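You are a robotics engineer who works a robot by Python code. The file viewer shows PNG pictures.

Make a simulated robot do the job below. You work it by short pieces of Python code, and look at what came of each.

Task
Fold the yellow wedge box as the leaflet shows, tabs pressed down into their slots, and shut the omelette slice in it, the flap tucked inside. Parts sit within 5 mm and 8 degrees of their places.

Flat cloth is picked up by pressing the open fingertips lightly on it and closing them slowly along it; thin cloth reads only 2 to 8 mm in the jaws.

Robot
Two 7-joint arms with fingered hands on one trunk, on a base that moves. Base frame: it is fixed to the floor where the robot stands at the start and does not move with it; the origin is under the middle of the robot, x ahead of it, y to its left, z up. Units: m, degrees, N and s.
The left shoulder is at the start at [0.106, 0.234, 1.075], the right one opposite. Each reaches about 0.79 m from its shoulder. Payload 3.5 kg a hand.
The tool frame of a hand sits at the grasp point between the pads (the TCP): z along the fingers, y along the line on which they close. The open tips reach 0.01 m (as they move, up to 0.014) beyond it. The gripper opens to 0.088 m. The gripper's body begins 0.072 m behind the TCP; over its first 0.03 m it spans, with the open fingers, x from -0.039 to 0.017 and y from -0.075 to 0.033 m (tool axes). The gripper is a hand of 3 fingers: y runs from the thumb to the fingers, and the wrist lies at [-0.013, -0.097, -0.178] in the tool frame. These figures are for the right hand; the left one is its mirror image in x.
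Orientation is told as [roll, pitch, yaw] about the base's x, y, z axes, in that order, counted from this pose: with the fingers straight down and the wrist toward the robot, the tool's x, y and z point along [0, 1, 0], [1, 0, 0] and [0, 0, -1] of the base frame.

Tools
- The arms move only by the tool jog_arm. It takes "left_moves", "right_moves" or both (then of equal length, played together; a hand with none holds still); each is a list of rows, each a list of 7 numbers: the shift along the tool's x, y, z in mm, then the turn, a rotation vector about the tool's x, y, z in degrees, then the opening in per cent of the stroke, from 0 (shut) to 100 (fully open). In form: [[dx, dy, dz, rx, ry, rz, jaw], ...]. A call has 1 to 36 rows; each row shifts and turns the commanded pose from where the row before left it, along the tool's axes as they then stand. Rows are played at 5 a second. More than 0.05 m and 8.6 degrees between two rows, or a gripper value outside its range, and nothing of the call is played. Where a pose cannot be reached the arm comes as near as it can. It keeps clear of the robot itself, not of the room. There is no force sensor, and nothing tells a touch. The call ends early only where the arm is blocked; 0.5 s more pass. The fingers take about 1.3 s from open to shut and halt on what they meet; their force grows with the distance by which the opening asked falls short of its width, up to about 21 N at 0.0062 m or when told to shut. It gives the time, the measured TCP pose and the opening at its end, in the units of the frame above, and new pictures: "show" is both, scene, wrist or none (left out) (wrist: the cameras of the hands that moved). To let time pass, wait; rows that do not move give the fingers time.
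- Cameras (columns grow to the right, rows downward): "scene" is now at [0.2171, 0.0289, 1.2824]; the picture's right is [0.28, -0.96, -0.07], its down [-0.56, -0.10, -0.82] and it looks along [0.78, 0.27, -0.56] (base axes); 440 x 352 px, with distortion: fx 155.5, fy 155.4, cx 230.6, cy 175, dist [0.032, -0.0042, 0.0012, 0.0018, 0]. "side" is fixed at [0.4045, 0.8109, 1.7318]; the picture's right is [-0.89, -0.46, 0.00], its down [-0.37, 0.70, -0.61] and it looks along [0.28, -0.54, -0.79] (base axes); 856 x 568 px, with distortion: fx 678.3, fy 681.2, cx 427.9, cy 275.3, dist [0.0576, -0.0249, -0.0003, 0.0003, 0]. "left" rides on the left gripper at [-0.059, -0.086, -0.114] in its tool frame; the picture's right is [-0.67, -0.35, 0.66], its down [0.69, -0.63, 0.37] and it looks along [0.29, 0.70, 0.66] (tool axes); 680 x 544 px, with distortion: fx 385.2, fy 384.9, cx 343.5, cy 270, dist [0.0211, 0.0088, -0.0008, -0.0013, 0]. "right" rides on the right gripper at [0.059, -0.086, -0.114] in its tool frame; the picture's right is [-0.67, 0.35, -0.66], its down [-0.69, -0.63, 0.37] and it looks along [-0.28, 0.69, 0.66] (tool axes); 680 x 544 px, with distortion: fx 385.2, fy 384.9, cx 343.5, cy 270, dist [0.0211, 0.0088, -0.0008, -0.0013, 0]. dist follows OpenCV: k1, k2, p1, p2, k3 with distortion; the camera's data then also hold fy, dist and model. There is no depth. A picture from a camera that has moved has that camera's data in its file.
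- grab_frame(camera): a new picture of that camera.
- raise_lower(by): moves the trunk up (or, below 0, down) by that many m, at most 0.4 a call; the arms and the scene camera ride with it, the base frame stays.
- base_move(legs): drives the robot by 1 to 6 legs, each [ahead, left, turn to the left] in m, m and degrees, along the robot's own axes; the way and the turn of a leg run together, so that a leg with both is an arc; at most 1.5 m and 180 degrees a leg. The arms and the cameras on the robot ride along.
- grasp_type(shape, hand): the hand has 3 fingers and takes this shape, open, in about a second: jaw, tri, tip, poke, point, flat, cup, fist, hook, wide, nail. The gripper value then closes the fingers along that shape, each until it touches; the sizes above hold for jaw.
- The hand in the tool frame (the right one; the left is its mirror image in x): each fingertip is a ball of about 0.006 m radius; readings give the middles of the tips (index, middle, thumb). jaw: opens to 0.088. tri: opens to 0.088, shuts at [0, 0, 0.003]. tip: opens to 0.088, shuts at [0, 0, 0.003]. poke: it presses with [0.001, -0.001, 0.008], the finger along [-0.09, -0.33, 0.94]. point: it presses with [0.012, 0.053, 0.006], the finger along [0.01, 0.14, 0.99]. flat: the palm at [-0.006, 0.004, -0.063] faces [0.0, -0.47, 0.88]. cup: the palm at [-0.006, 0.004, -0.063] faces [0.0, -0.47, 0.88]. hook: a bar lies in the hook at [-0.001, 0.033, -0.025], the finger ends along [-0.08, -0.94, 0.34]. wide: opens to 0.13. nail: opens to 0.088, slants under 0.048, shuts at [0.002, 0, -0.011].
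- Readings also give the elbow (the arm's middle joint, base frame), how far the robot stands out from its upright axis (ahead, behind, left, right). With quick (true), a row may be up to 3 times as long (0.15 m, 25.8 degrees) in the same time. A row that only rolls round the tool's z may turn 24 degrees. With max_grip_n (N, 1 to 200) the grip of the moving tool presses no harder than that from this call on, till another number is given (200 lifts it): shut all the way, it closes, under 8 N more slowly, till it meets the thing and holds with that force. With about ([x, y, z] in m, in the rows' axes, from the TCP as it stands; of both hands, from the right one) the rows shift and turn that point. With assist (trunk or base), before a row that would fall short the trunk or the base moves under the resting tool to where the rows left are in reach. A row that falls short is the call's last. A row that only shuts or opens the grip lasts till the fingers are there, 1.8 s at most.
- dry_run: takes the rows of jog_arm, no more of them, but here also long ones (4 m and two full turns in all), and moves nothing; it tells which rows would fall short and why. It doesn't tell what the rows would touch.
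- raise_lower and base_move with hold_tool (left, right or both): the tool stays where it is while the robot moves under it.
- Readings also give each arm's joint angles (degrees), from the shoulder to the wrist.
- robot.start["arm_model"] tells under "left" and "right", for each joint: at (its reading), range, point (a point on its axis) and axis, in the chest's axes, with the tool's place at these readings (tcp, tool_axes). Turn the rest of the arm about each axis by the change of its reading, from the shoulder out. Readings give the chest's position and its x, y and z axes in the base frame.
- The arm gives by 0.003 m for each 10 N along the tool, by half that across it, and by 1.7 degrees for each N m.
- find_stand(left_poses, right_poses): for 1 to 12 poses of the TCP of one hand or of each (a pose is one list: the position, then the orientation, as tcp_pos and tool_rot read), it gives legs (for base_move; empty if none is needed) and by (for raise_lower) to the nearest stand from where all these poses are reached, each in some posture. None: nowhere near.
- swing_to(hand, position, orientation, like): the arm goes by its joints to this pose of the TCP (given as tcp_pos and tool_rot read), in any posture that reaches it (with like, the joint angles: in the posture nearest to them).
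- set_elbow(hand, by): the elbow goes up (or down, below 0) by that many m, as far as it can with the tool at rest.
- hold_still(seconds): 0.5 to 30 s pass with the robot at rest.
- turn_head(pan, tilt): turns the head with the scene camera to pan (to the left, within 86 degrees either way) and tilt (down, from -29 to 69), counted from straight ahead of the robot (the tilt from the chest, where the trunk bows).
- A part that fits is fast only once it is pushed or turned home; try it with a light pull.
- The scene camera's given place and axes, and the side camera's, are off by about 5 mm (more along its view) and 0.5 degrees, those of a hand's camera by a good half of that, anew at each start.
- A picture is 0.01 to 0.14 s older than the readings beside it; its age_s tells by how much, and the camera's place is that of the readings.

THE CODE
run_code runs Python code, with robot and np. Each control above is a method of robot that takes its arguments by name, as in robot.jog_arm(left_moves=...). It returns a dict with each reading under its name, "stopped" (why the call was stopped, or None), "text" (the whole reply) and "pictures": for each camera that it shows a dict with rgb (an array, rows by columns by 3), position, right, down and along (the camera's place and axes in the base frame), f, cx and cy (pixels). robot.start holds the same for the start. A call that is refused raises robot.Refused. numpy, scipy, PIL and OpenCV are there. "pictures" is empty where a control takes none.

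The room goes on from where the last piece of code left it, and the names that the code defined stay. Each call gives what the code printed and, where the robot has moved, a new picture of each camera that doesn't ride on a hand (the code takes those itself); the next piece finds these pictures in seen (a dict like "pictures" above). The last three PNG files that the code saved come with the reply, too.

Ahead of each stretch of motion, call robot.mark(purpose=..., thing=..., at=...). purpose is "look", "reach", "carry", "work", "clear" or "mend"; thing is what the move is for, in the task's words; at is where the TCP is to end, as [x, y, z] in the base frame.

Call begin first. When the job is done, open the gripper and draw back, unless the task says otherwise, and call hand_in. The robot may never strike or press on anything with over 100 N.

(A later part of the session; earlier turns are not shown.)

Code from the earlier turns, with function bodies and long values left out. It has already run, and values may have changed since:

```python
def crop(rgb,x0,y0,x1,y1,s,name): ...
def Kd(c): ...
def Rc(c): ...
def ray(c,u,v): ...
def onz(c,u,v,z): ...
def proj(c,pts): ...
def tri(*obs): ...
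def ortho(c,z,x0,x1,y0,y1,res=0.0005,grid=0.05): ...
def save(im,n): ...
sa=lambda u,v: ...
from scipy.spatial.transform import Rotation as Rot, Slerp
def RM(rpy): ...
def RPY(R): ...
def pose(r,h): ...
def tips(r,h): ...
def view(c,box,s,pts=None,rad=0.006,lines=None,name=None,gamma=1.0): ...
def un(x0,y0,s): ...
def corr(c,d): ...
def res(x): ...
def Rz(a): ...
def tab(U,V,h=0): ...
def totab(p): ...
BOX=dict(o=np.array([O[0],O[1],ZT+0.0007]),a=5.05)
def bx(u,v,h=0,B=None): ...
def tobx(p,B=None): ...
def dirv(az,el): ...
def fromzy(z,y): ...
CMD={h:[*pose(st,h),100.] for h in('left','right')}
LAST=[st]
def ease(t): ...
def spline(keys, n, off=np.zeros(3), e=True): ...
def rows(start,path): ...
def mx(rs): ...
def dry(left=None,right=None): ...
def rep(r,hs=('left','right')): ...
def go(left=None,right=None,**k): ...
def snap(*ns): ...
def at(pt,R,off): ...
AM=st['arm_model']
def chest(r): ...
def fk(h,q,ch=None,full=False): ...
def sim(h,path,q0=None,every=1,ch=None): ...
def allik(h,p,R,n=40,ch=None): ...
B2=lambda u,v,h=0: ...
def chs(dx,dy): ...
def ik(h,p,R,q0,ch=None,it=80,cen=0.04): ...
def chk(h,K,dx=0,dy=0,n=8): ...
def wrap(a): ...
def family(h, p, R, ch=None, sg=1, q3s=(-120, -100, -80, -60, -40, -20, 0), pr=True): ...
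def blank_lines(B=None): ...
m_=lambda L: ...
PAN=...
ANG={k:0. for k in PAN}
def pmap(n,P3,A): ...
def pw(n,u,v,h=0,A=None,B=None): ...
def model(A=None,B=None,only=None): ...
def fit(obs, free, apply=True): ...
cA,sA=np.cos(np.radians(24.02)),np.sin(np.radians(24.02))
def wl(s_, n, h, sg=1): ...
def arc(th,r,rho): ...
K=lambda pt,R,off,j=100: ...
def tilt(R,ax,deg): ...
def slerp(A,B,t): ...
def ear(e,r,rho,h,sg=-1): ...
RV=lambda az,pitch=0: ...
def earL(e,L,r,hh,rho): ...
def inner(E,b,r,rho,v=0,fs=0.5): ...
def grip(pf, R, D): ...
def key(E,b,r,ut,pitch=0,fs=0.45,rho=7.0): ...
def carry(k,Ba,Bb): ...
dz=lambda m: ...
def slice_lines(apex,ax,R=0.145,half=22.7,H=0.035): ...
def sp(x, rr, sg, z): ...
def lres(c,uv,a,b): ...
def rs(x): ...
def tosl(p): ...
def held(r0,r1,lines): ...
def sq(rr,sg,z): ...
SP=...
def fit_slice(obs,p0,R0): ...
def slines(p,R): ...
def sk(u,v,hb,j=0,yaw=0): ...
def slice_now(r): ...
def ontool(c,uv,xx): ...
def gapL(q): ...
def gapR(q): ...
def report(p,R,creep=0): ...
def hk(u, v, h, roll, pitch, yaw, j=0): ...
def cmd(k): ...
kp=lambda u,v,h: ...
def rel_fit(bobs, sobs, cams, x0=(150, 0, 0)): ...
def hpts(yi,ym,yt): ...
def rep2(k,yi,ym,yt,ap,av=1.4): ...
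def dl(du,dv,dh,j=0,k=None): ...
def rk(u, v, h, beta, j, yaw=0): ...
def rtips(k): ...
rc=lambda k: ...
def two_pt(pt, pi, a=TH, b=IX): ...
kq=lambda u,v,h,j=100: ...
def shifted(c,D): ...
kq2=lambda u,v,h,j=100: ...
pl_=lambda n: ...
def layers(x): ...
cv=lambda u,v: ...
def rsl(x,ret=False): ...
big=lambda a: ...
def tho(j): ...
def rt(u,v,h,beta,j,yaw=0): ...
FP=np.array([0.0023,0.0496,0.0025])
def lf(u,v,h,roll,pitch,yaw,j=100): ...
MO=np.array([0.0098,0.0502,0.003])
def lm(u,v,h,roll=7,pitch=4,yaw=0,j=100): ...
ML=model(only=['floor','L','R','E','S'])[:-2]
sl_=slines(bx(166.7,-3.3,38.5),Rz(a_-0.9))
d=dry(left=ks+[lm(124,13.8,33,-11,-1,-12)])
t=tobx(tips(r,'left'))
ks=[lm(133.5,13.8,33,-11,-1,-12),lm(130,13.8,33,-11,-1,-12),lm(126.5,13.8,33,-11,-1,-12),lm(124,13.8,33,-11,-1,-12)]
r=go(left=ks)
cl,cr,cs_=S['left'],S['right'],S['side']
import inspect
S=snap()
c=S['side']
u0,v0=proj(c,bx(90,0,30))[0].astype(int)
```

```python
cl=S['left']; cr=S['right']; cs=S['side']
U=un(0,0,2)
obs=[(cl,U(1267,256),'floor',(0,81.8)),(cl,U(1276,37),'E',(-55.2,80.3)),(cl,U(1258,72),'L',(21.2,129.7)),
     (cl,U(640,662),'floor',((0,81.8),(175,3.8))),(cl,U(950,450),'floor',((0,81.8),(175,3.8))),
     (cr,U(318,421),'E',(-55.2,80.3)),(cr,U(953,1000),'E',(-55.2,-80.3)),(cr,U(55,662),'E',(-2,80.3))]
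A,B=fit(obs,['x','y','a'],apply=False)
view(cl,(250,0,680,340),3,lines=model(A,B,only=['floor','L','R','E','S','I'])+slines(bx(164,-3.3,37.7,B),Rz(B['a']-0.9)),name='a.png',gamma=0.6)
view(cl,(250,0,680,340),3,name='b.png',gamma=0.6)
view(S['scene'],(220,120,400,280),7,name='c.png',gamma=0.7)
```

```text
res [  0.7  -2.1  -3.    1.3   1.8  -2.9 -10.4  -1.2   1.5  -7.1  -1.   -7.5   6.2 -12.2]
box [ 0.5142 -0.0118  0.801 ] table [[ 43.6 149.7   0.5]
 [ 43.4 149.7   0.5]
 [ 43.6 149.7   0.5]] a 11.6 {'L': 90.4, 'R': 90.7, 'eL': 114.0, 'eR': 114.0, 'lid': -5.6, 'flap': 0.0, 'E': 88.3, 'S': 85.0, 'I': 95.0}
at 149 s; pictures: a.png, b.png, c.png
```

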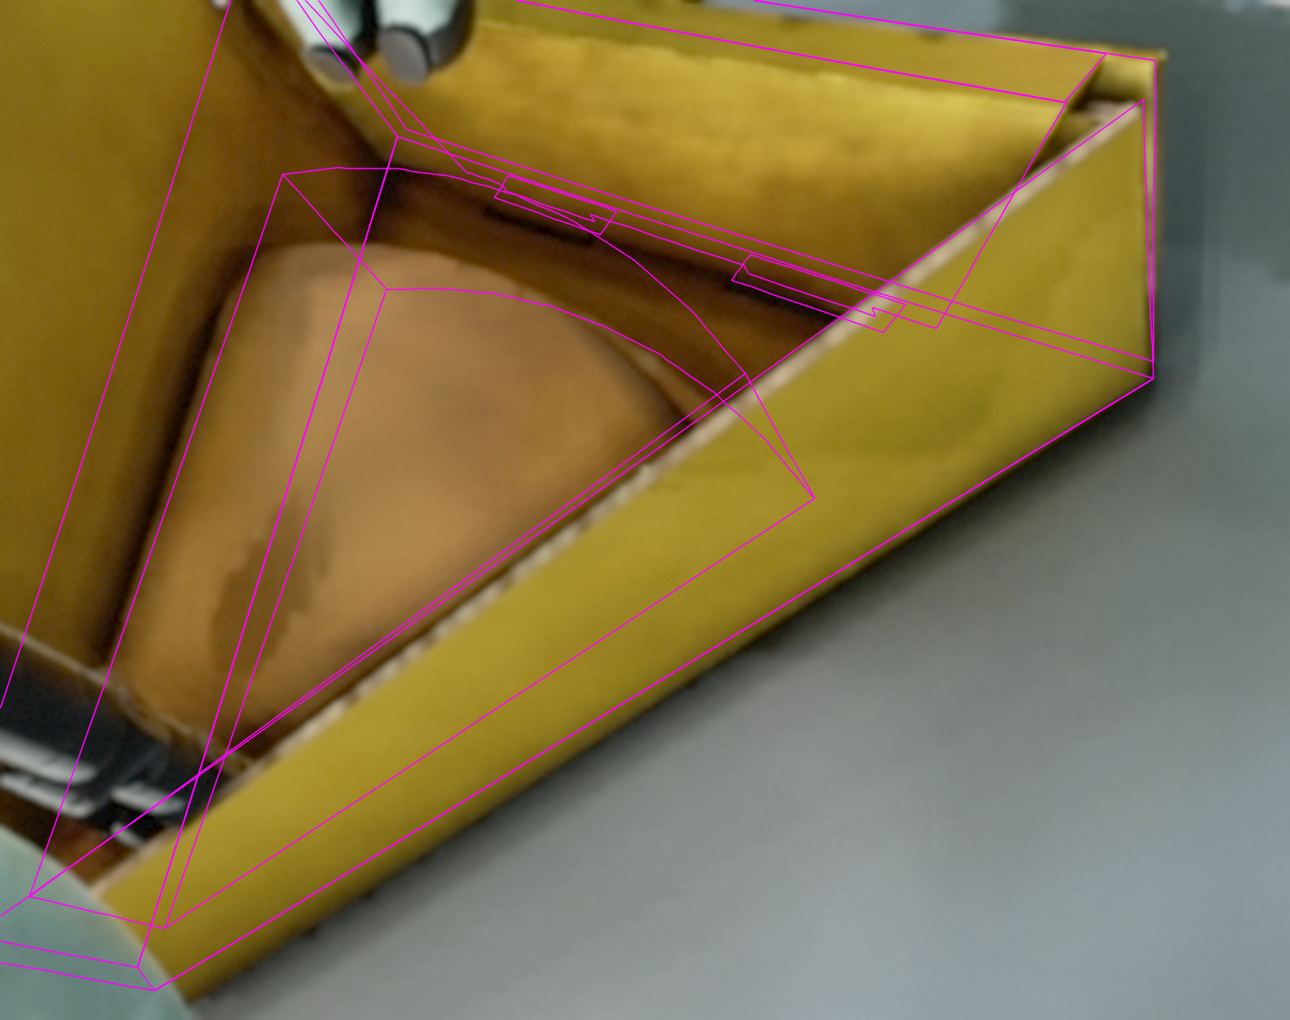

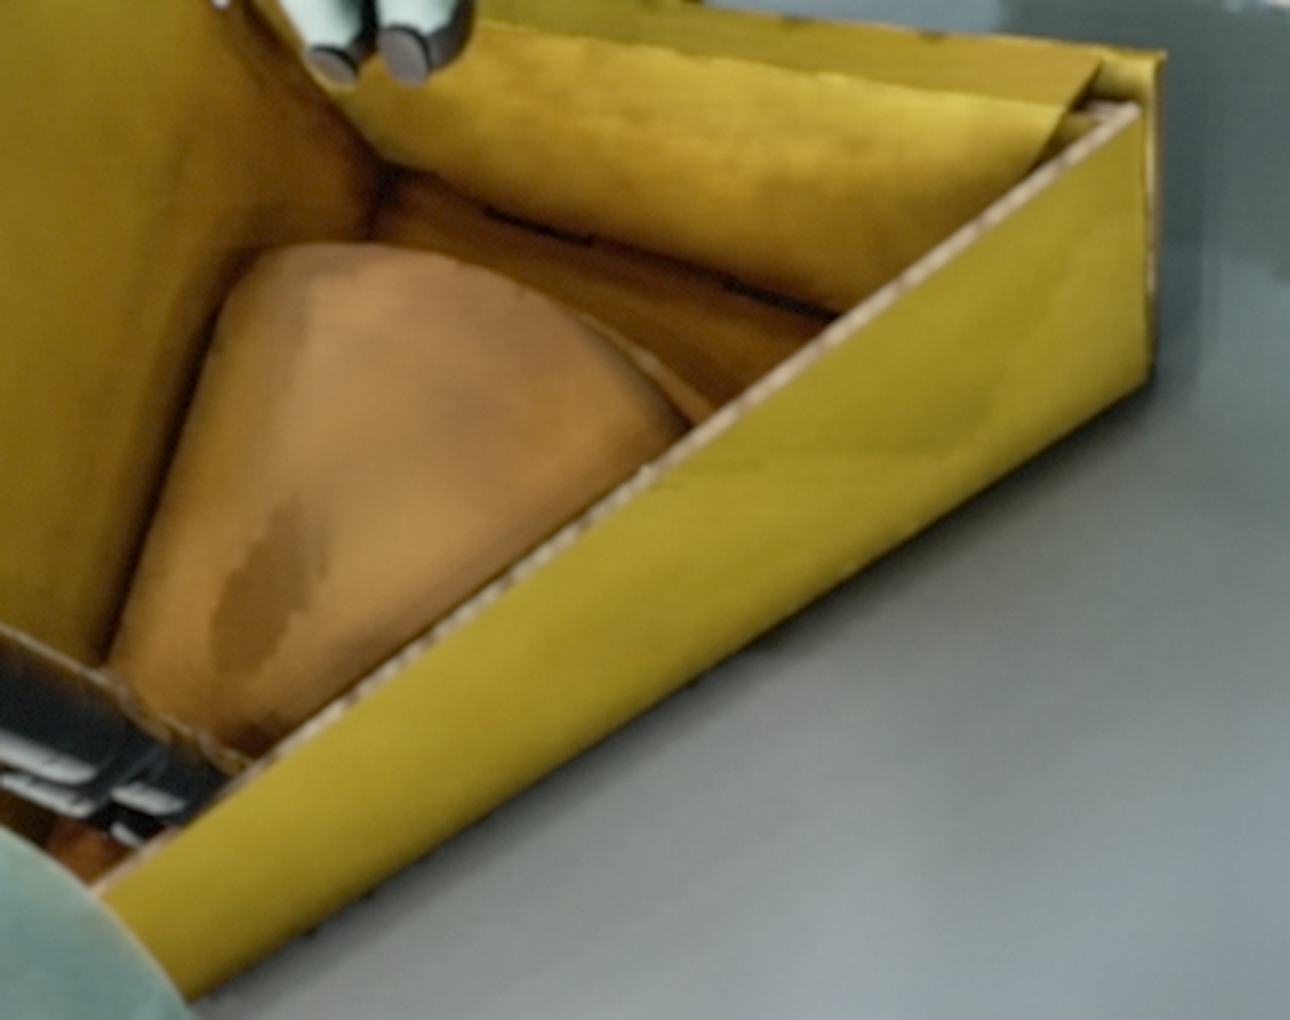

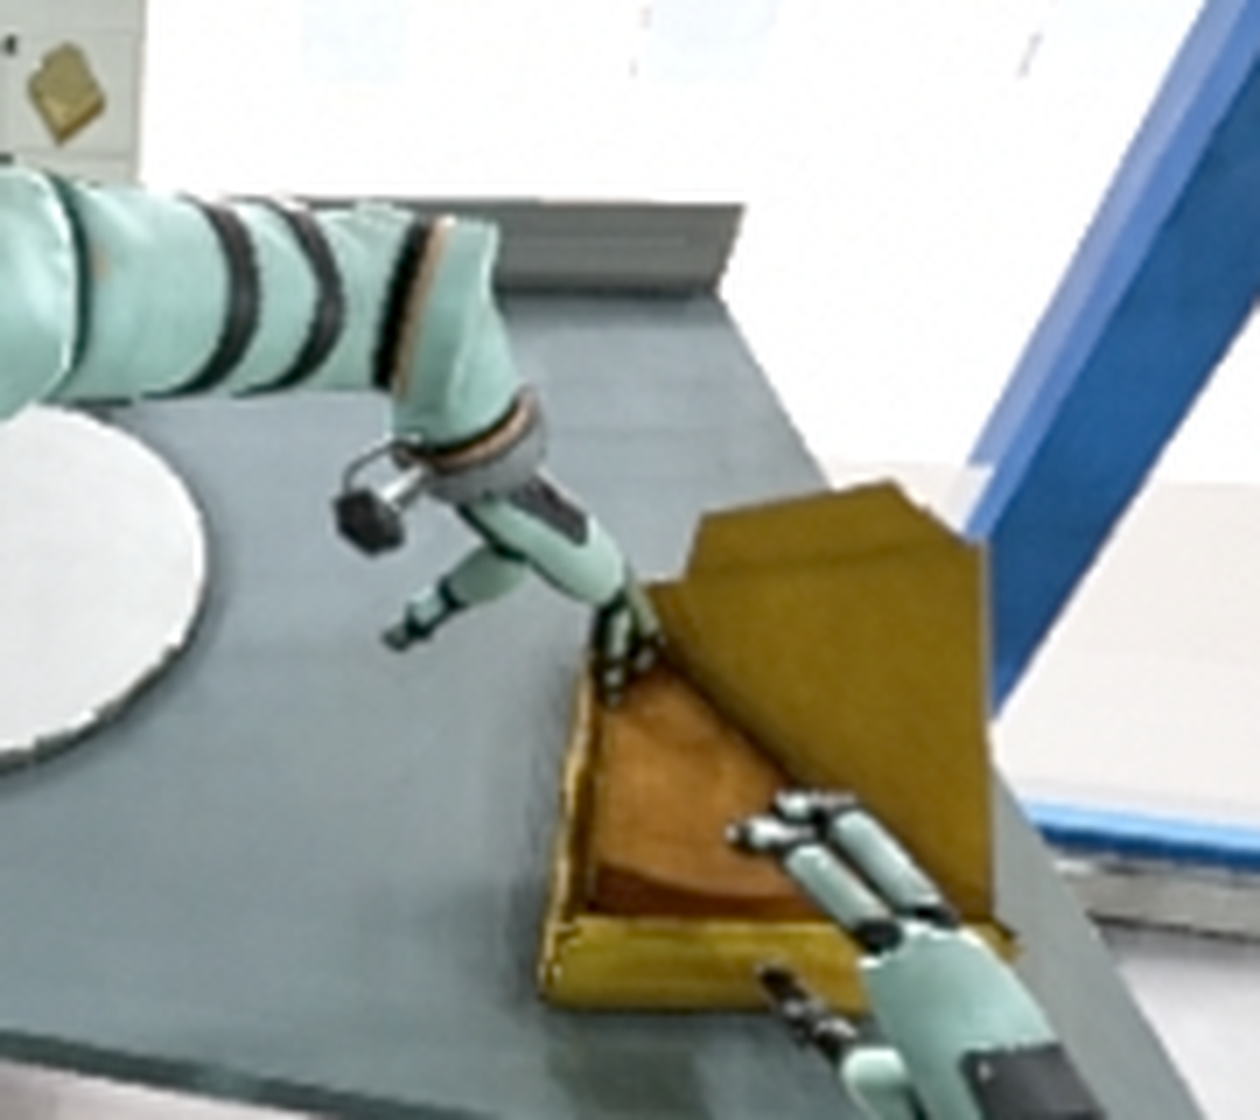

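```python
U=un(250,0,3)
bobs=[(cl,U(1152,378),'floor',(0,81.8)),(cl,U(1167,52),'E',(-55.2,80.3)),(cl,U(1138,105),'L',(21.2,129.7)),(cl,U(1073,105),'S',(-60.9,75.5)),
     (cl,U(190,998),'floor',((0,81.8),(175,3.8))),(cl,U(700,680),'floor',((0,81.8),(175,3.8))),
     (cl,U(100,888),'L',((21.2,129.7),(196.2,51.8))),(cl,U(650,468),'L',((21.2,129.7),(196.2,51.8))),
     (cl,U(487,212),'floor',(5.2,-45)),(cl,U(595,246),'floor',(5.2,-15.4)),(cl,U(728,286),'floor',(5.2,15.4)),
     (cl,U(480,22),'S',((-60.9,75.5),(-60.9,-75.5)))]
A,B=fit(bobs,['x','y','z','a','L'],apply=False)
B0=dict(o=BOX['o'].copy(),a=BOX['a']); A0=dict(ANG)
BOX.update(B); ANG.update(A)
sobs=[(cl,U(265,250),'rc'),(cl,U(110,665),('at','rs')),(cl,U(190,400),('at','rs')),(cl,U(300,725),('at','ls'))]
x=rel_fit(bobs,sobs[:3],[cl],(164,-3,0))
def arc(p,R,k,n=20):
    q=SP[k]; r=np.hypot(q[0],q[1]); h=np.arctan2(abs(q[1]),-q[0]); return [p+R@np.array([-r*np.cos(t),r*np.sin(t),q[2]]) for t in np.linspace(-h,h,n)]
def sl2(u,v,yaw,top=37.7):
    p=bx(u,v,top); R=Rz(BOX['a']+yaw); return [[p+R@SP[k] for k in('rm','rc','rs','at','ls','lc','lm') if k in SP]]+[arc(p,R,k) for k in('ls','lc','lm')]
view(cl,(250,0,680,340),3,lines=model(only=['floor','L','R','E','S','I'])+sl2(*x[:4]),name='a.png',gamma=0.6)
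print(tobx(B0['o']),B0['a'],BOX)
```

```text
res [ 1.9 -0.3 -2.3  2.7  3.3 -2.  -1.  -0.4  0.7 -2.2 -2.5  0.6  0.1  1.2  0.   1.2  0.2  1.6 -1.5]
box [ 0.516  -0.0114  0.7999] table [[ 45.4 150.1  -0.6]
 [ 45.3 150.2  -0.6]
 [ 45.4 150.1  -0.6]] a 13.4 {'L': 90.6, 'R': 90.7, 'eL': 114.0, 'eR': 114.0, 'lid': -5.6, 'flap': 0.0, 'E': 88.3, 'S': 85.0, 'I': 95.0}
res [ 1.9 -0.3 -2.3  2.7  3.3 -2.  -1.  -0.4  0.7 -2.2 -2.5  0.6  0.   1.2  0.   1.2  0.2  1.6 -1.6 -0.4 -0.1  0.3 -0.7  0.   0.   0.   0. ]
apex u,v,yaw,top [166.8  -5.9   0.1  37.8] cam shifts [0. 0. 0.]
[2.6428 0.7677 1.0516] 13.389712790946904 {'o': array([ 0.516 , -0.0114,  0.7999]), 'a': np.float64(13.448704843524313)}
at 149 s; pictures: a.png
```

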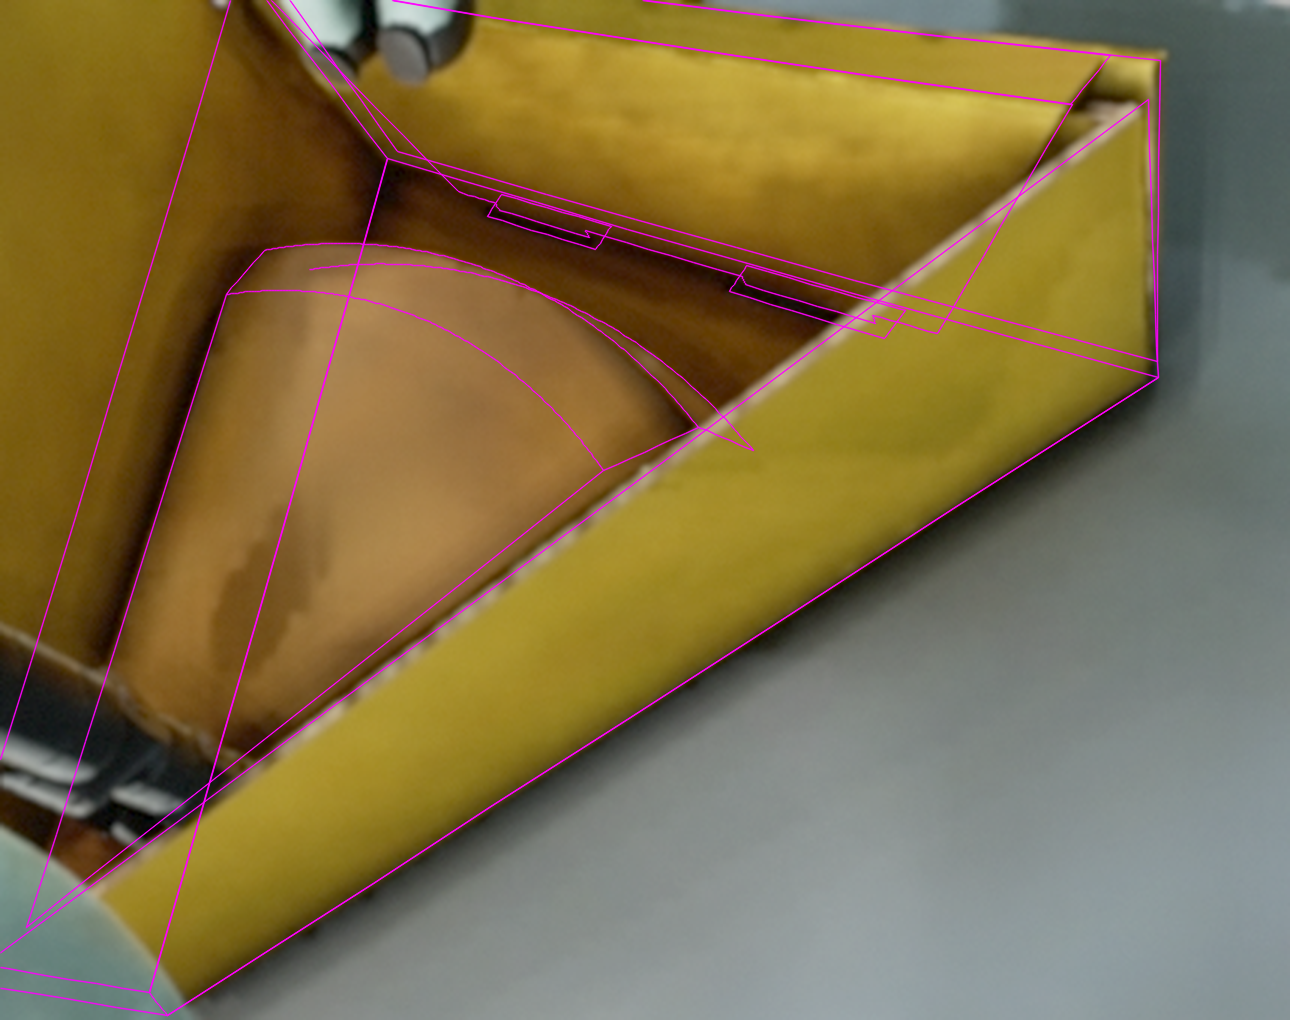

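```python
BOX['o'][2]=0.8007; a_=BOX['a']
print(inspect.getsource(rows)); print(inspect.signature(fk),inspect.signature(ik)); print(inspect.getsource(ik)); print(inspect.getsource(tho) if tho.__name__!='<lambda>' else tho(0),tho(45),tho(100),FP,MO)
H0=pmap('R',[21.8,-130.0,0],ANG); H1=pmap('R',[196.8,-53.0,0],ANG); sh=(H1-H0)/np.linalg.norm(H1-H0); print(H0,H1,sh)
r0=np.cross([0,0,1],sh); r0/=np.linalg.norm(r0); n0=np.cross(sh,r0)
def lfr(al):
    a=np.radians(al); return sh, r0*np.cos(a)+n0*np.sin(a), n0*np.cos(a)-r0*np.sin(a)   # s, r, outer normal (box axes)
def lidp(s,r,n,al): S_,R_,N_=lfr(al); return H0+s*S_+r*R_+n*N_
def tolid(pb,al): return (np.array(pb)-H0)@np.array(lfr(al)).T
A=dict(ANG); A['lid']=90-(ANG['R']-90)
for n in('lid','flap'): print(n,[tolid(pmap(n,[*p,0],A),0).round(1).tolist() for p in PAN[n][3]])
C0=np.array([71.,132.]); 
view(cs,(u0-130,v0-130,u0+130,v0+110),5,lines=model(only=['lid','flap','L','floor']),name='a.png')
view(S['scene'],(220,120,400,280),7,lines=model(only=['lid','flap','L','E']),name='b.png',gamma=0.7)
view(cl,(0,0,680,544),2,lines=model(only=['lid','flap','R']),name='c.png',gamma=0.6)
```

```text
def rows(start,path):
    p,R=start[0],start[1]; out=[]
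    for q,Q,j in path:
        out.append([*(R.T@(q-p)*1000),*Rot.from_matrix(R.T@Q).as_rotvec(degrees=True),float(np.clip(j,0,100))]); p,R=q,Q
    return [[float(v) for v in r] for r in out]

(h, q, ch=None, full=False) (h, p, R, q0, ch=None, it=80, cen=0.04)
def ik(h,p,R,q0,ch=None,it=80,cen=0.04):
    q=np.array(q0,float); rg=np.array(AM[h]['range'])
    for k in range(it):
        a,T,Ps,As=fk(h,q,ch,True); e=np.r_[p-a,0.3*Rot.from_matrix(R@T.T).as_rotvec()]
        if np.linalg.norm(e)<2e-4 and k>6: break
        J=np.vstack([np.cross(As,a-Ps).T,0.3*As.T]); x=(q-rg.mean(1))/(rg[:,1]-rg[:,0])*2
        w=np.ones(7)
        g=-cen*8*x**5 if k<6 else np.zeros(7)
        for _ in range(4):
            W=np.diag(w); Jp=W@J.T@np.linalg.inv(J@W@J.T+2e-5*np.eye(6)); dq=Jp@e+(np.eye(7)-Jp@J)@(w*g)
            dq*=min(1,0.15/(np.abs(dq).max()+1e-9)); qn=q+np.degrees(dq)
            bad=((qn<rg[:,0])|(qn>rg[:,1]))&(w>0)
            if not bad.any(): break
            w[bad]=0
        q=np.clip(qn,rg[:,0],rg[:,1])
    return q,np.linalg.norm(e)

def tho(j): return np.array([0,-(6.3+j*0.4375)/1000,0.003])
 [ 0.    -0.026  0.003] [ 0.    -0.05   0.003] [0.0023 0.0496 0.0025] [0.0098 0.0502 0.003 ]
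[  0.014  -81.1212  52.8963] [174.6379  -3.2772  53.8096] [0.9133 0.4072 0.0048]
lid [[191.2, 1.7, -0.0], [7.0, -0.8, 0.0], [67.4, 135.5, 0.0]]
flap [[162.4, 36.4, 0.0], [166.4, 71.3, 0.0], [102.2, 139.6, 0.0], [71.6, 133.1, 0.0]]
at 149 s; pictures: a.png, b.png, c.png
```

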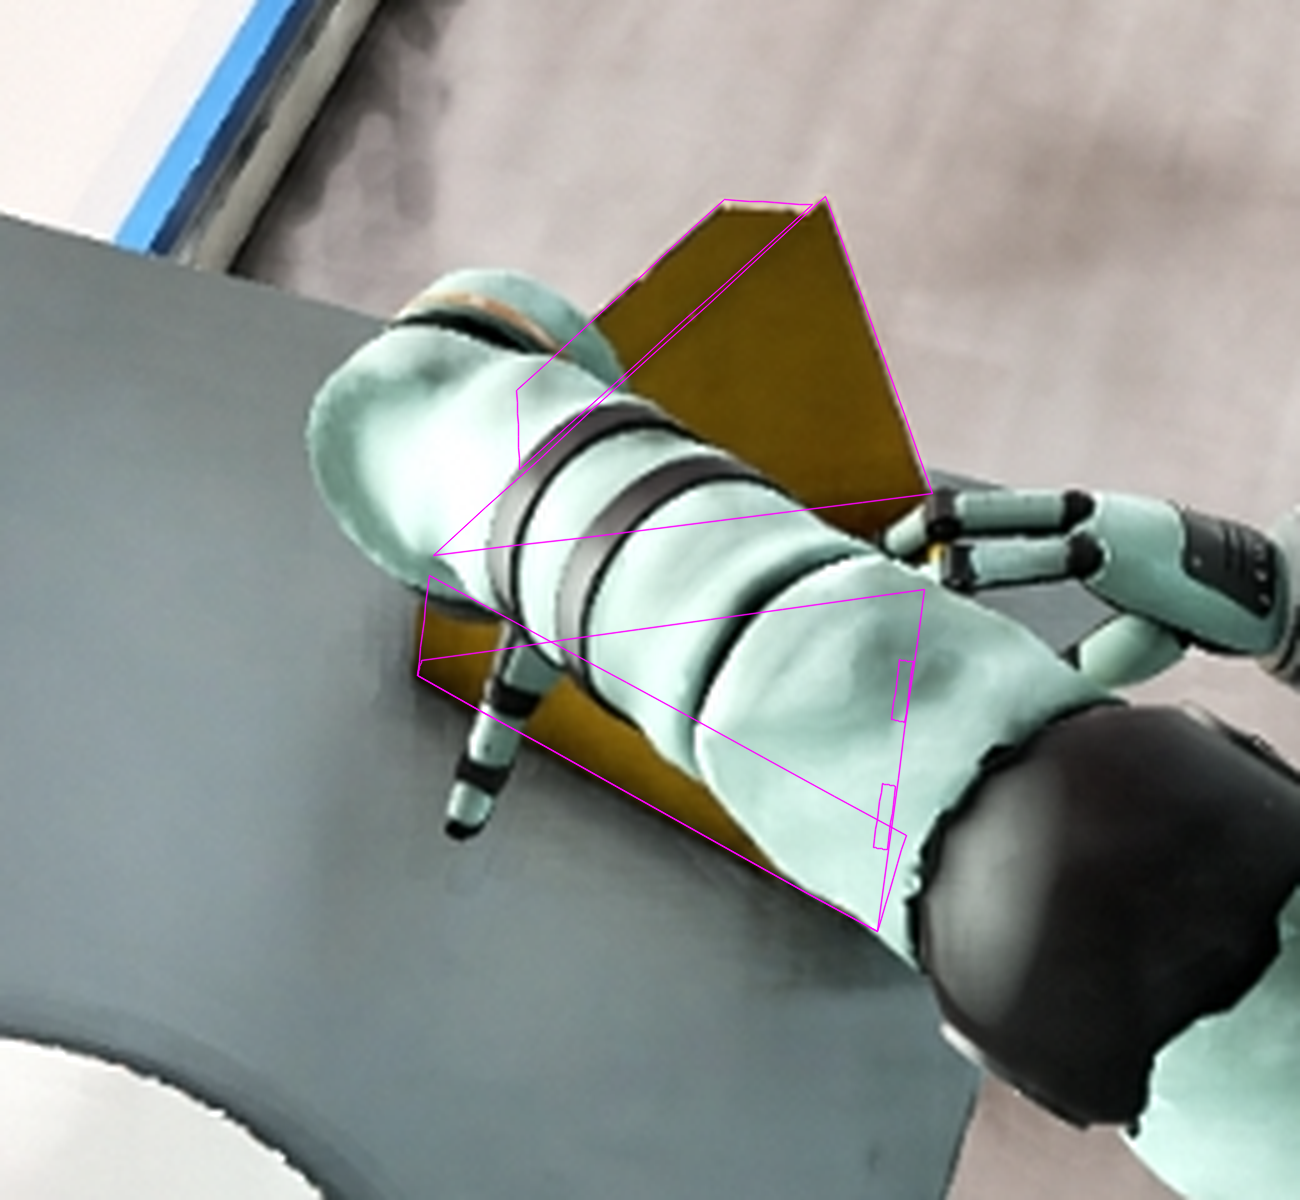

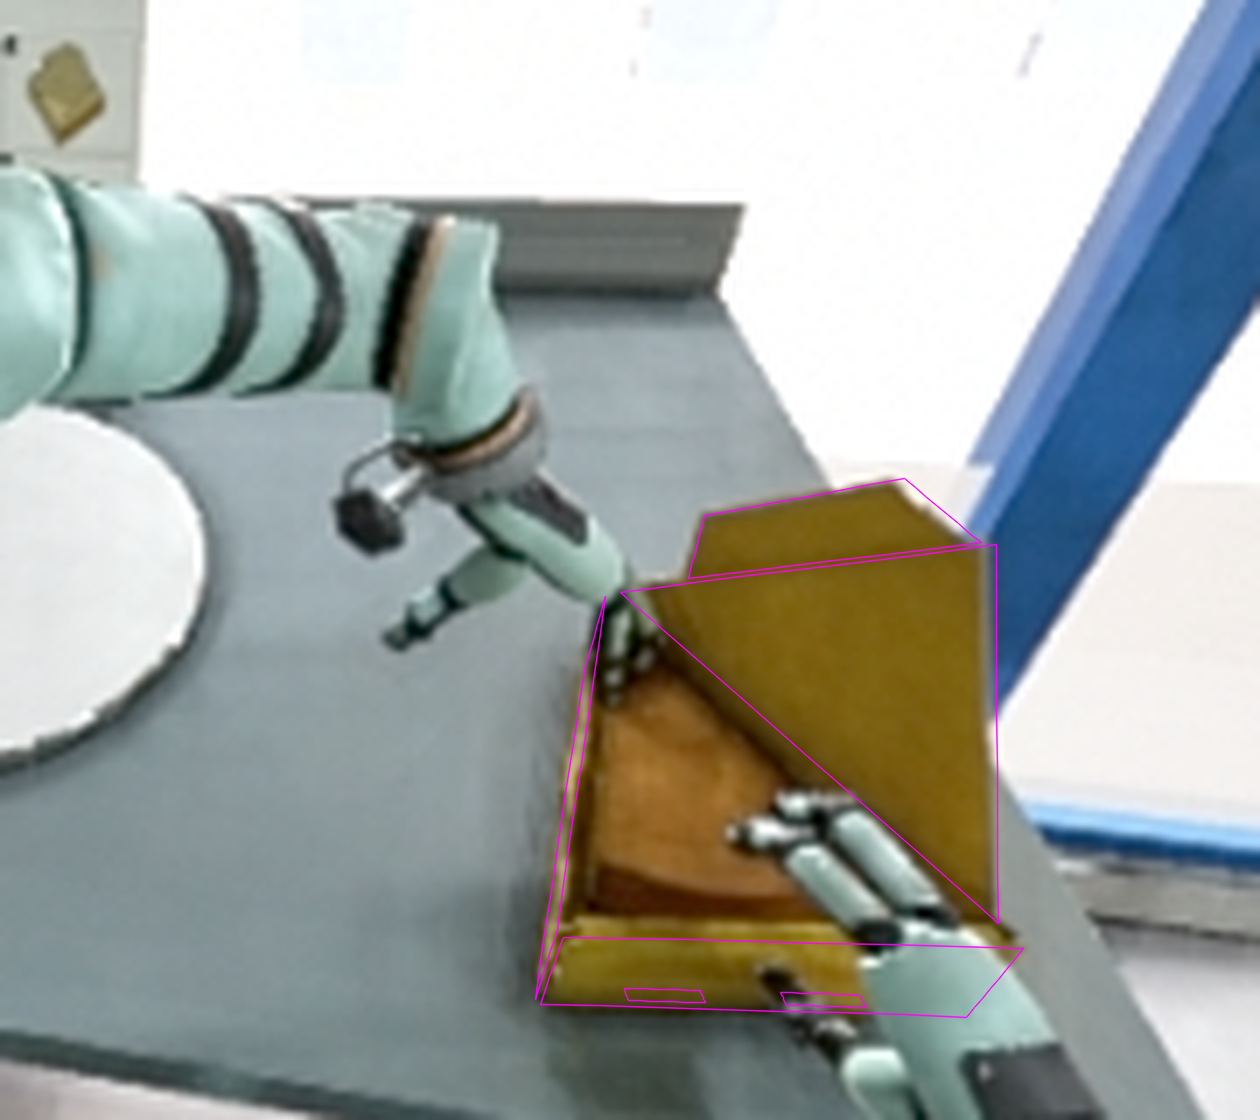

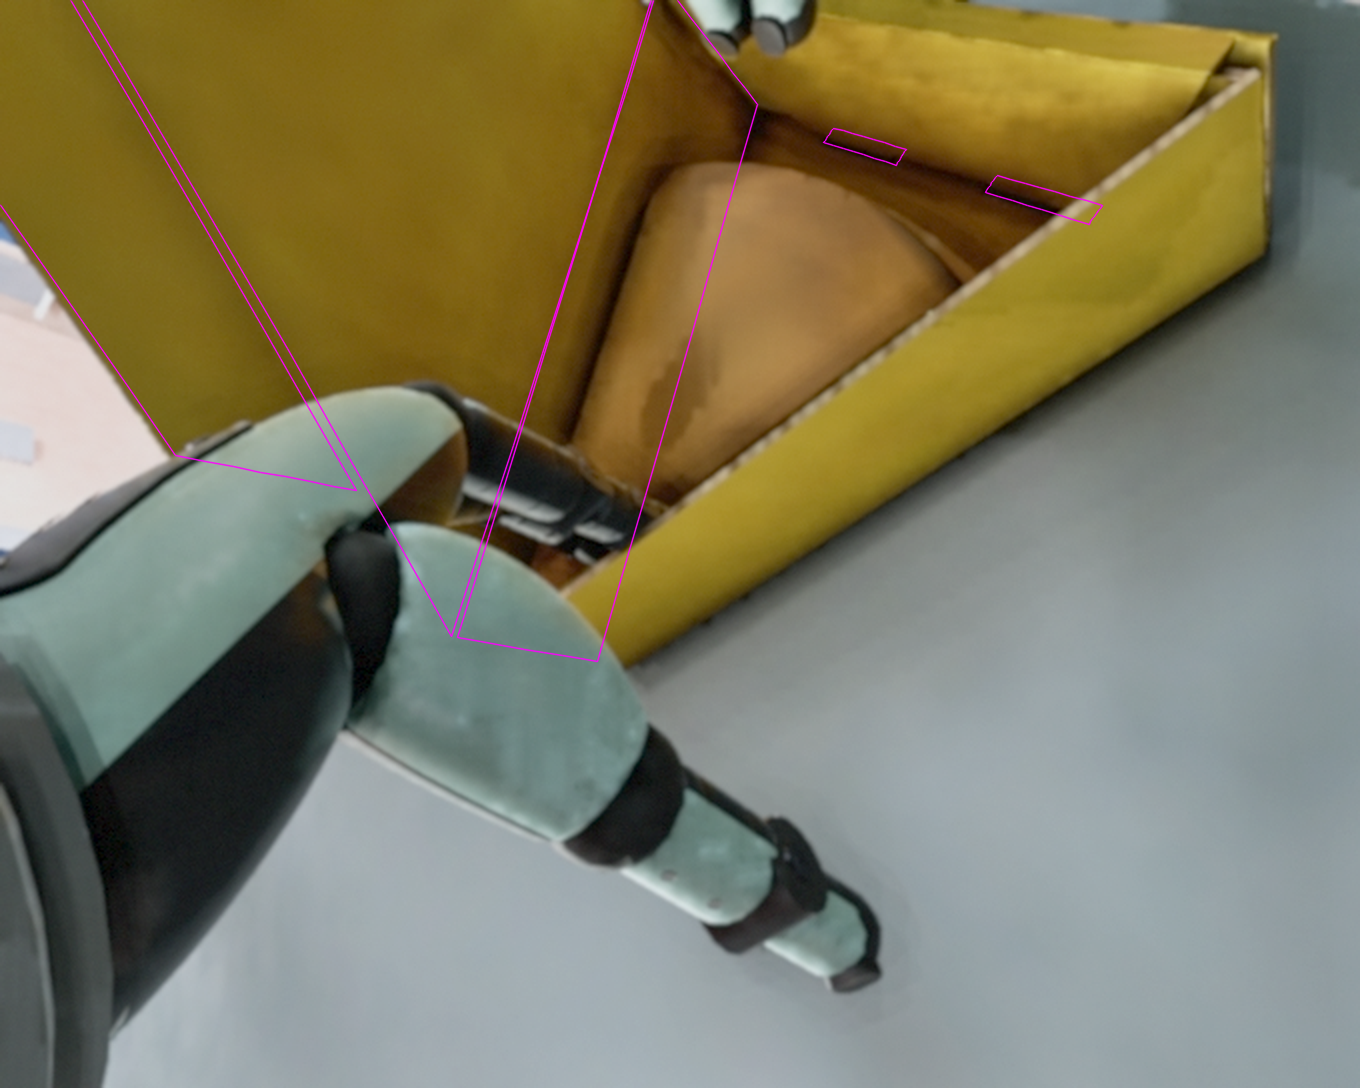

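```python
C0=np.array([71.6,133.1]); C1=np.array([162.4,36.4]); ct=(C1-C0)/np.linalg.norm(C1-C0); cm=np.array([-ct[1],ct[0]]); print(ct,cm)
def ffr(al,ph):
    S_,R_,N_=lfr(al); t=ct[0]*S_+ct[1]*R_; m=cm[0]*S_+cm[1]*R_; p=np.radians(ph)
    return t, m*np.cos(p)-N_*np.sin(p), m*np.sin(p)+N_*np.cos(p)    # along crease (to the tip), along flap, outer normal
def flp(t,dp,n,al,ph): T_,F_,N_=ffr(al,ph); return lidp(*C0,0,al)+t*T_+dp*F_+n*N_
def outL(pb): return (pb[0])*sA+(pb[1]-81.8)*cA     # outward of the left wall's mid plane
def RB(): return Rz(BOX['a'])
def rpin(al,rho,pit,gam=0,s=74,r=104,n=-7,j=0,w=None):
    # right hand: thumb tip at lid (s,r,n); hand rolled like a lid at rho, pitched by pit, turned in plane by gam
    S_,R_,N_=lfr(rho); M=np.stack([R_,N_,S_],1)@Rot.from_euler('YX',[gam,pit],degrees=True).as_matrix()
    if w is None:
        Nl=lfr(al)[2]; D=(14+max(9*(M[:,0]@Nl),-5*(M[:,0]@Nl)))/(M[:,1]@Nl); w=D-12.6
    R=RB()@M; off=np.array([0,-(6.3+w/2)/1000,0.003]); return (bx(*lidp(s,r,n,al))-R@off,R,j)
def lfl(t,dp,n,al,ph,ph0=65,al0=None,tw=0,sw=0,j=100):
    # left hand: finger pair centre at flap (t,dp,n); fingers square to a flap at ph0
    T_,F_,N_=ffr(al if al0 is None else al0,ph0); M=fromzy(-N_,-F_)@Rot.from_euler('ZY',[tw,sw],degrees=True).as_matrix()
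    return K(bx(*flp(t,dp,n,al,ph)),RB()@M,FP,j)
r=LAST[-1]; qR=np.array(r['right_joint angles']); qL=np.array(r['left_joint angles']); print(qR,qL,AM['right']['range'],AM['left']['range'])
def wr(k,h): return tobx(k[0]+k[1]@np.array([-0.013 if h=='right' else 0.013,-0.097,-0.178])).round(0)
q=qR
for al,rho,pit in[(94,92,0),(66,72,5),(38,60,10),(17,44,12)]:
    k=rpin(al,rho,pit); q,e=ik('right',k[0],k[1],q); print(al,tobx(k[0]).round(1),np.round(RPY(k[1]),0),'wrist',wr(k,'right'),q.round(0),round(e,4),'z',(k[1][:,2]@RB()).round(2))
for ph0 in (45,55,65):
  q=qL
  for al,ph in[(38,0),(38,50),(38,103),(17,103)]:
    k=lfl(62,18,7,al,ph,ph0); q,e=ik('left',k[0],k[1],q); print(ph0,al,ph,tobx(k[0]).round(1),np.round(RPY(k[1]),0),'wrist',wr(k,'left'),q.round(0),round(e,4))
for ph in (90,95,100,105):
    print(ph,[(al,round(outL(flp(110,26.8,1,al,ph)),1),round(flp(110,26.8,0,al,ph)[2],1)) for al in(38,30,26,22,17,10,0)])
```

```text
[ 0.6845 -0.729 ] [0.729  0.6845]
[ 16.3  42.4 -27.9 132.4 -18.3 -39.3  72.1] [ 119.5   20.3 -120.8   50.9  -36.1   58.5  103.2] [[-66.0, 170.0], [-23.0, 147.0], [-147.0, 147.0], [2.0, 144.0], [-164.0, 164.0], [-164.0, 164.0], [-172.0, 172.0]] [[-66.0, 170.0], [-23.0, 147.0], [-147.0, 147.0], [2.0, 144.0], [-164.0, 164.0], [-164.0, 164.0], [-172.0, 172.0]]
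94 [ 67.4 -59.1 157.2] [ 90.   2. -53.] wrist [-135.  -43.  147.] [ 24.   1.   0. 127.   6. -55. 112.] 0.0 z [0.91 0.41 0.  ]
66 [ 48.2 -14.4 147.8] [ 89. -18. -47.] wrist [-151.  -23.  109.] [ 17.   7.  -8. 127.  -6. -35. 102.] 0.0 z [ 0.88  0.48 -0.02]
38 [ 34.5  19.3 116.7] [ 85. -30. -41.] wrist [-161.  -14.   72.] [ 12.  10. -14. 124. -14. -21.  94.] 0.0 z [ 0.84  0.54 -0.08]
17 [28.5 34.5 84.7] [ 78. -45. -36.] wrist [-161.  -16.   33.] [ 10.  11. -15. 118. -26.  -4.  84.] 0.0 z [ 0.84  0.53 -0.14]
45 38 0 [ 91.6  87.1 111.2] [-27. -15. -85.] wrist [203. 205. 233.] [ 107.   30. -100.   47.  -31.   84.   92.] 0.0
45 38 50 [87.1 95.5 97.9] [-27. -15. -85.] wrist [199. 213. 220.] [103.  33. -95.  51. -36.  81.  94.] 0.0
45 38 103 [78.4 89.8 84.1] [-27. -15. -85.] wrist [190. 208. 206.] [101.  33. -92.  53. -39.  79.  97.] 0.0
45 17 103 [77.5 92.4 37.6] [-14. -32. -90.] wrist [173. 246. 129.] [ 86.  37. -80.  61. -36.  67.  78.] 0.0
55 38 0 [ 87.3  85.4 103.8] [-29. -24. -80.] wrist [194. 228. 201.] [102.  36. -96.  55. -23.  73.  91.] 0.0
55 38 50 [82.8 93.8 90.5] [-29. -24. -80.] wrist [189. 237. 188.] [ 99.  37. -92.  58. -27.  72.  92.] 0.0
55 38 103 [74.1 88.2 76.8] [-29. -24. -80.] wrist [180. 231. 174.] [ 96.  37. -89.  60. -29.  69.  94.] 0.0
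55 17 103 [74.3 88.3 30.6] [-16. -42. -87.] wrist [169. 258.  91.] [ 81.  35. -77.  59. -28.  68.  69.] 0.0
65 38 0 [83.  82.4 97. ] [-32. -32. -74.] wrist [181. 246. 167.] [ 95.  39. -90.  62. -16.  65.  88.] 0.0
65 38 50 [78.4 90.7 83.7] [-32. -32. -74.] wrist [176. 254. 154.] [ 92.  40. -88.  64. -19.  64.  88.] 0.0
65 38 103 [69.7 85.1 70. ] [-32. -32. -74.] wrist [168. 249. 140.] [ 90.  39. -86.  65. -20.  62.  89.] 0.0
65 17 103 [70.9 83.1 24.7] [-20. -51. -82.] wrist [162. 263.  51.] [ 76.  33. -74.  56. -21.  71.  60.] 0.0
90 [(38, np.float64(0.2), np.float64(65.1)), (30, np.float64(1.0), np.float64(56.8)), (26, np.float64(1.0), np.float64(52.7)), (22, np.float64(0.9), np.float64(48.6)), (17, np.float64(0.5), np.float64(43.4)), (10, np.float64(-0.6), np.float64(36.4)), (0, np.float64(-3.1), np.float64(26.8))]
95 [(38, np.float64(-1.9), np.float64(64.1)), (30, np.float64(-1.2), np.float64(56.1)), (26, np.float64(-1.2), np.float64(52.1)), (22, np.float64(-1.3), np.float64(48.1)), (17, np.float64(-1.8), np.float64(43.1)), (10, np.float64(-2.9), np.float64(36.2)), (0, np.float64(-5.4), np.float64(26.9))]
100 [(38, np.float64(-4.1), np.float64(63.4)), (30, np.float64(-3.5), np.float64(55.6)), (26, np.float64(-3.5), np.float64(51.7)), (22, np.float64(-3.6), np.float64(47.7)), (17, np.float64(-4.1), np.float64(42.9)), (10, np.float64(-5.2), np.float64(36.2)), (0, np.float64(-7.8), np.float64(27.2))]
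105 [(38, np.float64(-6.4), np.float64(62.8)), (30, np.float64(-5.8), np.float64(55.2)), (26, np.float64(-5.8), np.float64(51.4)), (22, np.float64(-6.0), np.float64(47.6)), (17, np.float64(-6.4), np.float64(42.9)), (10, np.float64(-7.6), np.float64(36.4)), (0, np.float64(-10.1), np.float64(27.7))]
at 149 s; pictures: none, as the robot has not moved
```

```python
def hsph(k,h):
    j=k[2]/100; mx_=1 if h=='right' else -1; out=[]
    L=lambda a,b:np.array(a,float)*(1-j)+np.array(b,float)*j
    def seg(nm,a,b,ra,rb,n=4):
        for t in np.linspace(0,1,n): out.append((nm,a*(1-t)+b*t,ra*(1-t)+rb*t))
    for nm,x,xm in(('idx',5,12),('mid',-9,-10)):
        tp=L([x,6,3],[x,50,2]); dp=L([x*0.7+xm*0.3,19,-10],[x*0.7+xm*0.3,53,-16]); pp=L([x*0.4+xm*0.6,33,-32],[x*0.4+xm*0.6,54,-40]); mc=np.array([xm,24,-74.])
        seg(nm+'T',tp,dp,6,7.5,3); seg(nm+'M',dp,pp,7.5,8); seg(nm+'P',pp,mc,8,10)
    tp=L([0,-7,3],[0,-50,1]); ip=L([1,-19,-14],[1,-49,-21]); mc=L([3,-31,-38],[3,-43,-47]); ba=np.array([3,-30,-72.])
    seg('thT',tp,ip,6,8,3); seg('thM',ip,mc,8,10); seg('thB',mc,ba,12,18)
    seg('palm',np.array([-5,10,-78.]),np.array([-12,-55,-115.]),22,32); seg('wrist',np.array([-12,-60,-120.]),np.array([-13,-97,-178.]),40,45,3)
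    out.append(('cam',np.array([59,-86,-114.]),22))
    return [(nm,tobx(k[0]+k[1]@(p*np.array([mx_,1,1])/1000)),r) for nm,p,r in out]
def dpoly(p,P):
    P=np.array(P); n=np.cross(P[1]-P[0],P[2]-P[0]); n/=np.linalg.norm(n); d=(p-P[0])@n; q=p-d*n
    sg=[np.cross(P[(i+1)%len(P)]-P[i],q-P[i])@n for i in range(len(P))]
    if min(sg)>=0 or max(sg)<=0: return abs(d)
    return min(np.linalg.norm(p-(a+(b-a)*np.clip((p-a)@(b-a)/((b-a)@(b-a)),0,1))) for a,b in zip(P,np.roll(P,-1,0)))
def polys(al,ph):
    A=dict(ANG); A['lid']=90-al-(ANG['R']-90); A['flap']=ph
    return {n:[pmap(n,[*p,0],A) for p in PAN[n][3]] for n in('L','R','lid','flap','E','S')}
def clr(k,h,al,ph,skip=(),top=3):
    P=polys(al,ph); o={}
    for nm,p,r in hsph(k,h):
        if nm in skip: continue
        for n,pl in P.items(): o[(nm,n)]=min(o.get((nm,n),1e9),dpoly(p,pl)-r-1)
        if bx(*p)[0]>0.40: o[(nm,'table')]=min(o.get((nm,'table'),1e9),p[2]-r)
    return [(a+'-'+b,int(round(v))) for (a,b),v in sorted(o.items(),key=lambda t:t[1])[:top]]
def hh(kl,kr): return min((round(float(np.linalg.norm(p-q)-r-s)),a,b) for a,p,r in hsph(kl,'left') for b,q,s in hsph(kr,'right'))
def sft(k,d,j=None): return (k[0]+RB()@np.array(d,float)/1000,k[1],k[2] if j is None else j)
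def back(k,d,j=None): return (k[0]-k[1][:,2]*d/1000,k[1],k[2] if j is None else j)
AL=94
kL0=tuple(CMD['left']); kR0=tuple(CMD['right'])
kLw=lfl(62,52,20,38,0,55)
kg=rpin(AL,92,0,s=74,r=104)
def mid(a,b,t,p,j): return (bx(*p),Slerp([0,1],Rot.from_matrix([a[1],b[1]]))(t).as_matrix(),j)
pR=spline([kR0,sft(kR0,(-8,-3,12)),mid(kR0,kg,0.6,(6,-52,118),45),back(sft(kg,(0,0,-3)),42,45),back(kg,18,38),back(kg,0,25)],22)
pL=spline([kL0,sft(kL0,(0,0,12)),sft(kL0,(0,2,36)),mid(kL0,kLw,0.45,(128,96,100),100),kLw],22)
print(tobx(kL0[0]),tobx(kLw[0]))
for i in range(22): print(i,tobx(pR[i][0]).round(0),clr(pR[i],'right',AL,0,top=2),'|',tobx(pL[i][0]).round(0),clr(pL[i],'left',AL,0,top=2),hh(pL[i],pR[i]))
dry(left=pL,right=pR)
```

```text
[127.0364  64.1633  45.6506] [105.6657 104.9219 128.5105]
0 [-5. -1. 70.] [('thT-E', 8), ('thT-S', 9)] | [127.  64.  52.] [('midT-L', 3), ('idxT-L', 6)] (79, 'idxM', 'midT')
1 [-6. -4. 75.] [('thT-E', 9), ('thT-S', 9)] | [127.  64.  60.] [('midT-L', 3), ('idxT-L', 6)] (81, 'idxM', 'idxT')
2 [-7. -8. 81.] [('thT-E', 10), ('thT-S', 10)] | [127.  65.  72.] [('midT-L', 5), ('idxT-L', 7)] (82, 'idxM', 'idxT')
3 [ -7. -13.  86.] [('thT-E', 12), ('thT-S', 12)] | [127.  66.  82.] [('midT-L', 12), ('idxT-L', 14)] (84, 'idxM', 'idxT')
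4 [ -7. -18.  91.] [('thT-E', 16), ('thT-S', 16)] | [127.  68.  85.] [('midT-L', 17), ('idxT-L', 18)] (87, 'idxM', 'idxT')
5 [ -7. -23.  95.] [('thT-E', 19), ('thT-S', 19)] | [128.  72.  89.] [('midT-L', 21), ('idxT-L', 22)] (92, 'idxM', 'idxT')
6 [ -5. -28.  99.] [('thT-E', 22), ('thT-S', 22)] | [128.  77.  91.] [('midT-L', 25), ('idxT-L', 26)] (99, 'idxM', 'idxT')
7 [ -4. -33. 102.] [('midT-lid', 22), ('thT-E', 25)] | [129.  82.  93.] [('midT-L', 29), ('idxT-L', 30)] (106, 'idxM', 'idxT')
8 [ -2. -38. 106.] [('midT-lid', 16), ('midM-lid', 22)] | [129.  88.  95.] [('midT-L', 34), ('idxT-L', 35)] (115, 'idxM', 'idxT')
9 [  1. -42. 109.] [('midT-lid', 12), ('midM-lid', 20)] | [129.  93.  97.] [('midT-L', 39), ('idxT-L', 40)] (123, 'idxM', 'idxT')
10 [  3. -47. 113.] [('midT-lid', 9), ('idxT-lid', 16)] | [128.  96.  99.] [('midT-L', 44), ('idxT-L', 45)] (129, 'idxM', 'idxT')
11 [  6. -51. 117.] [('midT-lid', 8), ('idxT-lid', 12)] | [127.  97. 102.] [('midT-L', 48), ('idxT-L', 50)] (132, 'idxT', 'thT')
12 [  8. -56. 123.] [('midT-lid', 9), ('idxT-lid', 12)] | [125.  98. 106.] [('midT-L', 53), ('idxT-L', 56)] (131, 'idxT', 'thT')
13 [  9. -60. 129.] [('midT-lid', 13), ('idxT-lid', 14)] | [123.  99. 109.] [('midT-L', 58), ('idxT-L', 61)] (131, 'idxT', 'thT')
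14 [ 11. -65. 135.] [('midT-lid', 16), ('idxT-lid', 18)] | [121. 100. 112.] [('midT-L', 63), ('midT-flap', 65)] (131, 'idxT', 'thT')
15 [ 14. -68. 140.] [('midT-lid', 19), ('idxT-lid', 21)] | [118. 101. 115.] [('midT-L', 67), ('midT-flap', 68)] (130, 'idxT', 'thT')
16 [ 18. -72. 145.] [('midT-lid', 21), ('idxT-lid', 24)] | [116. 102. 118.] [('midT-flap', 71), ('midM-flap', 71)] (129, 'idxT', 'thT')
17 [ 22. -74. 150.] [('midT-lid', 23), ('idxT-lid', 25)] | [113. 103. 121.] [('midT-flap', 73), ('midM-flap', 73)] (127, 'idxT', 'thT')
18 [ 28. -76. 153.] [('midT-lid', 23), ('idxT-lid', 26)] | [111. 104. 123.] [('midT-flap', 75), ('midM-flap', 76)] (125, 'idxT', 'thT')
19 [ 40. -72. 156.] [('midT-lid', 18), ('thT-lid', 19)] | [109. 104. 125.] [('midT-flap', 77), ('midM-flap', 78)] (115, 'idxT', 'thT')
20 [ 57. -64. 157.] [('idxT-lid', 14), ('midT-lid', 14)] | [107. 105. 127.] [('midT-flap', 79), ('midM-flap', 79)] (102, 'idxT', 'thT')
21 [ 67. -59. 157.] [('idxT-lid', 10), ('midT-lid', 10)] | [106. 105. 129.] [('midT-flap', 80), ('midM-flap', 81)] (96, 'idxT', 'thT')
{'left_moves': (22, (np.float64(12.0), np.float64(3.1))), 'right_moves': (22, (np.float64(17.9), np.float64(6.2)))}
every row is in reach
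left fingertips at the last pose, as now bent (base frame): [[0.599, 0.07, 0.949], [0.61, 0.069, 0.943], [0.586, 0.16, 0.909]]
right fingertips at the last pose, as now bent (base frame): [[0.614, -0.071, 0.963], [0.614, -0.07, 0.949], [0.581, -0.029, 0.96]]
at 149 s; pictures: scene, side
```

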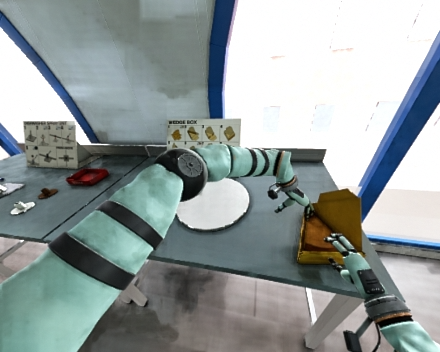

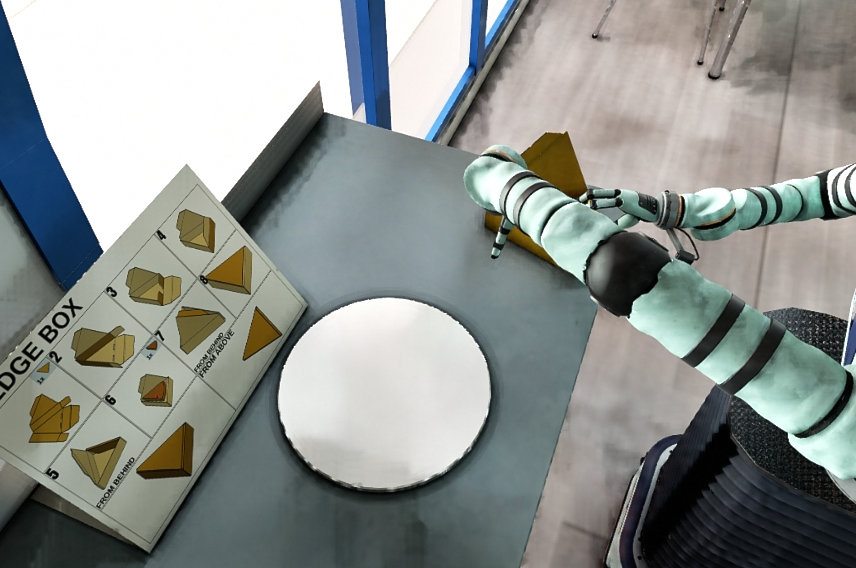

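```python
pR=spline([kR0,sft(kR0,(-9,-2,14)),mid(kR0,kg,0.6,(0,-52,124),45),back(sft(kg,(0,0,-3)),42,45),back(kg,16,38)],19,e=False)
pR=spline([kR0,sft(kR0,(-9,-2,14)),mid(kR0,kg,0.6,(0,-52,124),45),back(sft(kg,(0,0,-3)),42,45),back(kg,18,38),back(kg,0,28)],22)
print(min(clr(k,'right',AL,0,top=1)[0][1] for k in pR[3:]))
robot.mark(purpose='reach',thing='lid of the yellow wedge box',at=[float(v) for v in kg[0]])
r=go(left=pL,right=pR)
S=snap()
print('tips lid',[tolid(p,AL).round(1).tolist() for p in tobx(tips(r,'right'))])
ln=model(only=['lid','flap','L','E','R'])
view(S['left'],(0,0,680,544),2,lines=ln,name='a.png',gamma=0.7)
view(S['right'],(0,0,680,544),2,lines=ln,name='b.png',gamma=0.7)
view(S['side'],(u0-130,v0-130,u0+130,v0+110),5,lines=ln,name='c.png')
```

```text
11
t 154.6 stopped None
left tcp [0.5951 0.1153 0.9296] rot [-29.2, -23.7, -79.8] err mm [0.7 0.  0.4] deg [-0.   0.1 -0. ] open 0.0871
   tips tool [[-5.0, 45.8, 3.4], [8.6, 50.6, 2.6], [0.1, -50.7, 0.9]] box [[98.0, 63.1, 146.8], [109.9, 55.6, 143.3], [108.7, 150.8, 107.8]]
   q [106.2, 37.8, -101.8, 54.1, -18.4, 78.4, 87.7] elbow [0.4153, 0.4092, 1.1042]
right tcp [ 0.5964 -0.0508  0.9576] rot [90.4, 1.9, -52.5] err mm [ 1.1  2.4 -0.3] deg [-0.  -0.2  0. ] open 0.0231
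   tips tool [[5.0, 17.3, 4.4], [-8.5, 17.5, 3.9], [0.0, -19.0, 2.6]] box [[80.1, -71.2, 161.4], [79.7, -71.2, 147.9], [63.7, -38.7, 157.5]]
   q [23.9, 11.9, -6.1, 127.8, 1.5, -57.6, 128.9] elbow [0.1813, -0.1637, 0.7709]
tips lid [[77.7, 109.5, 16.0], [77.3, 96.0, 16.7], [75.9, 103.1, -20.1]]
at 155 s; pictures: scene, side, a.png, b.png, c.png
```

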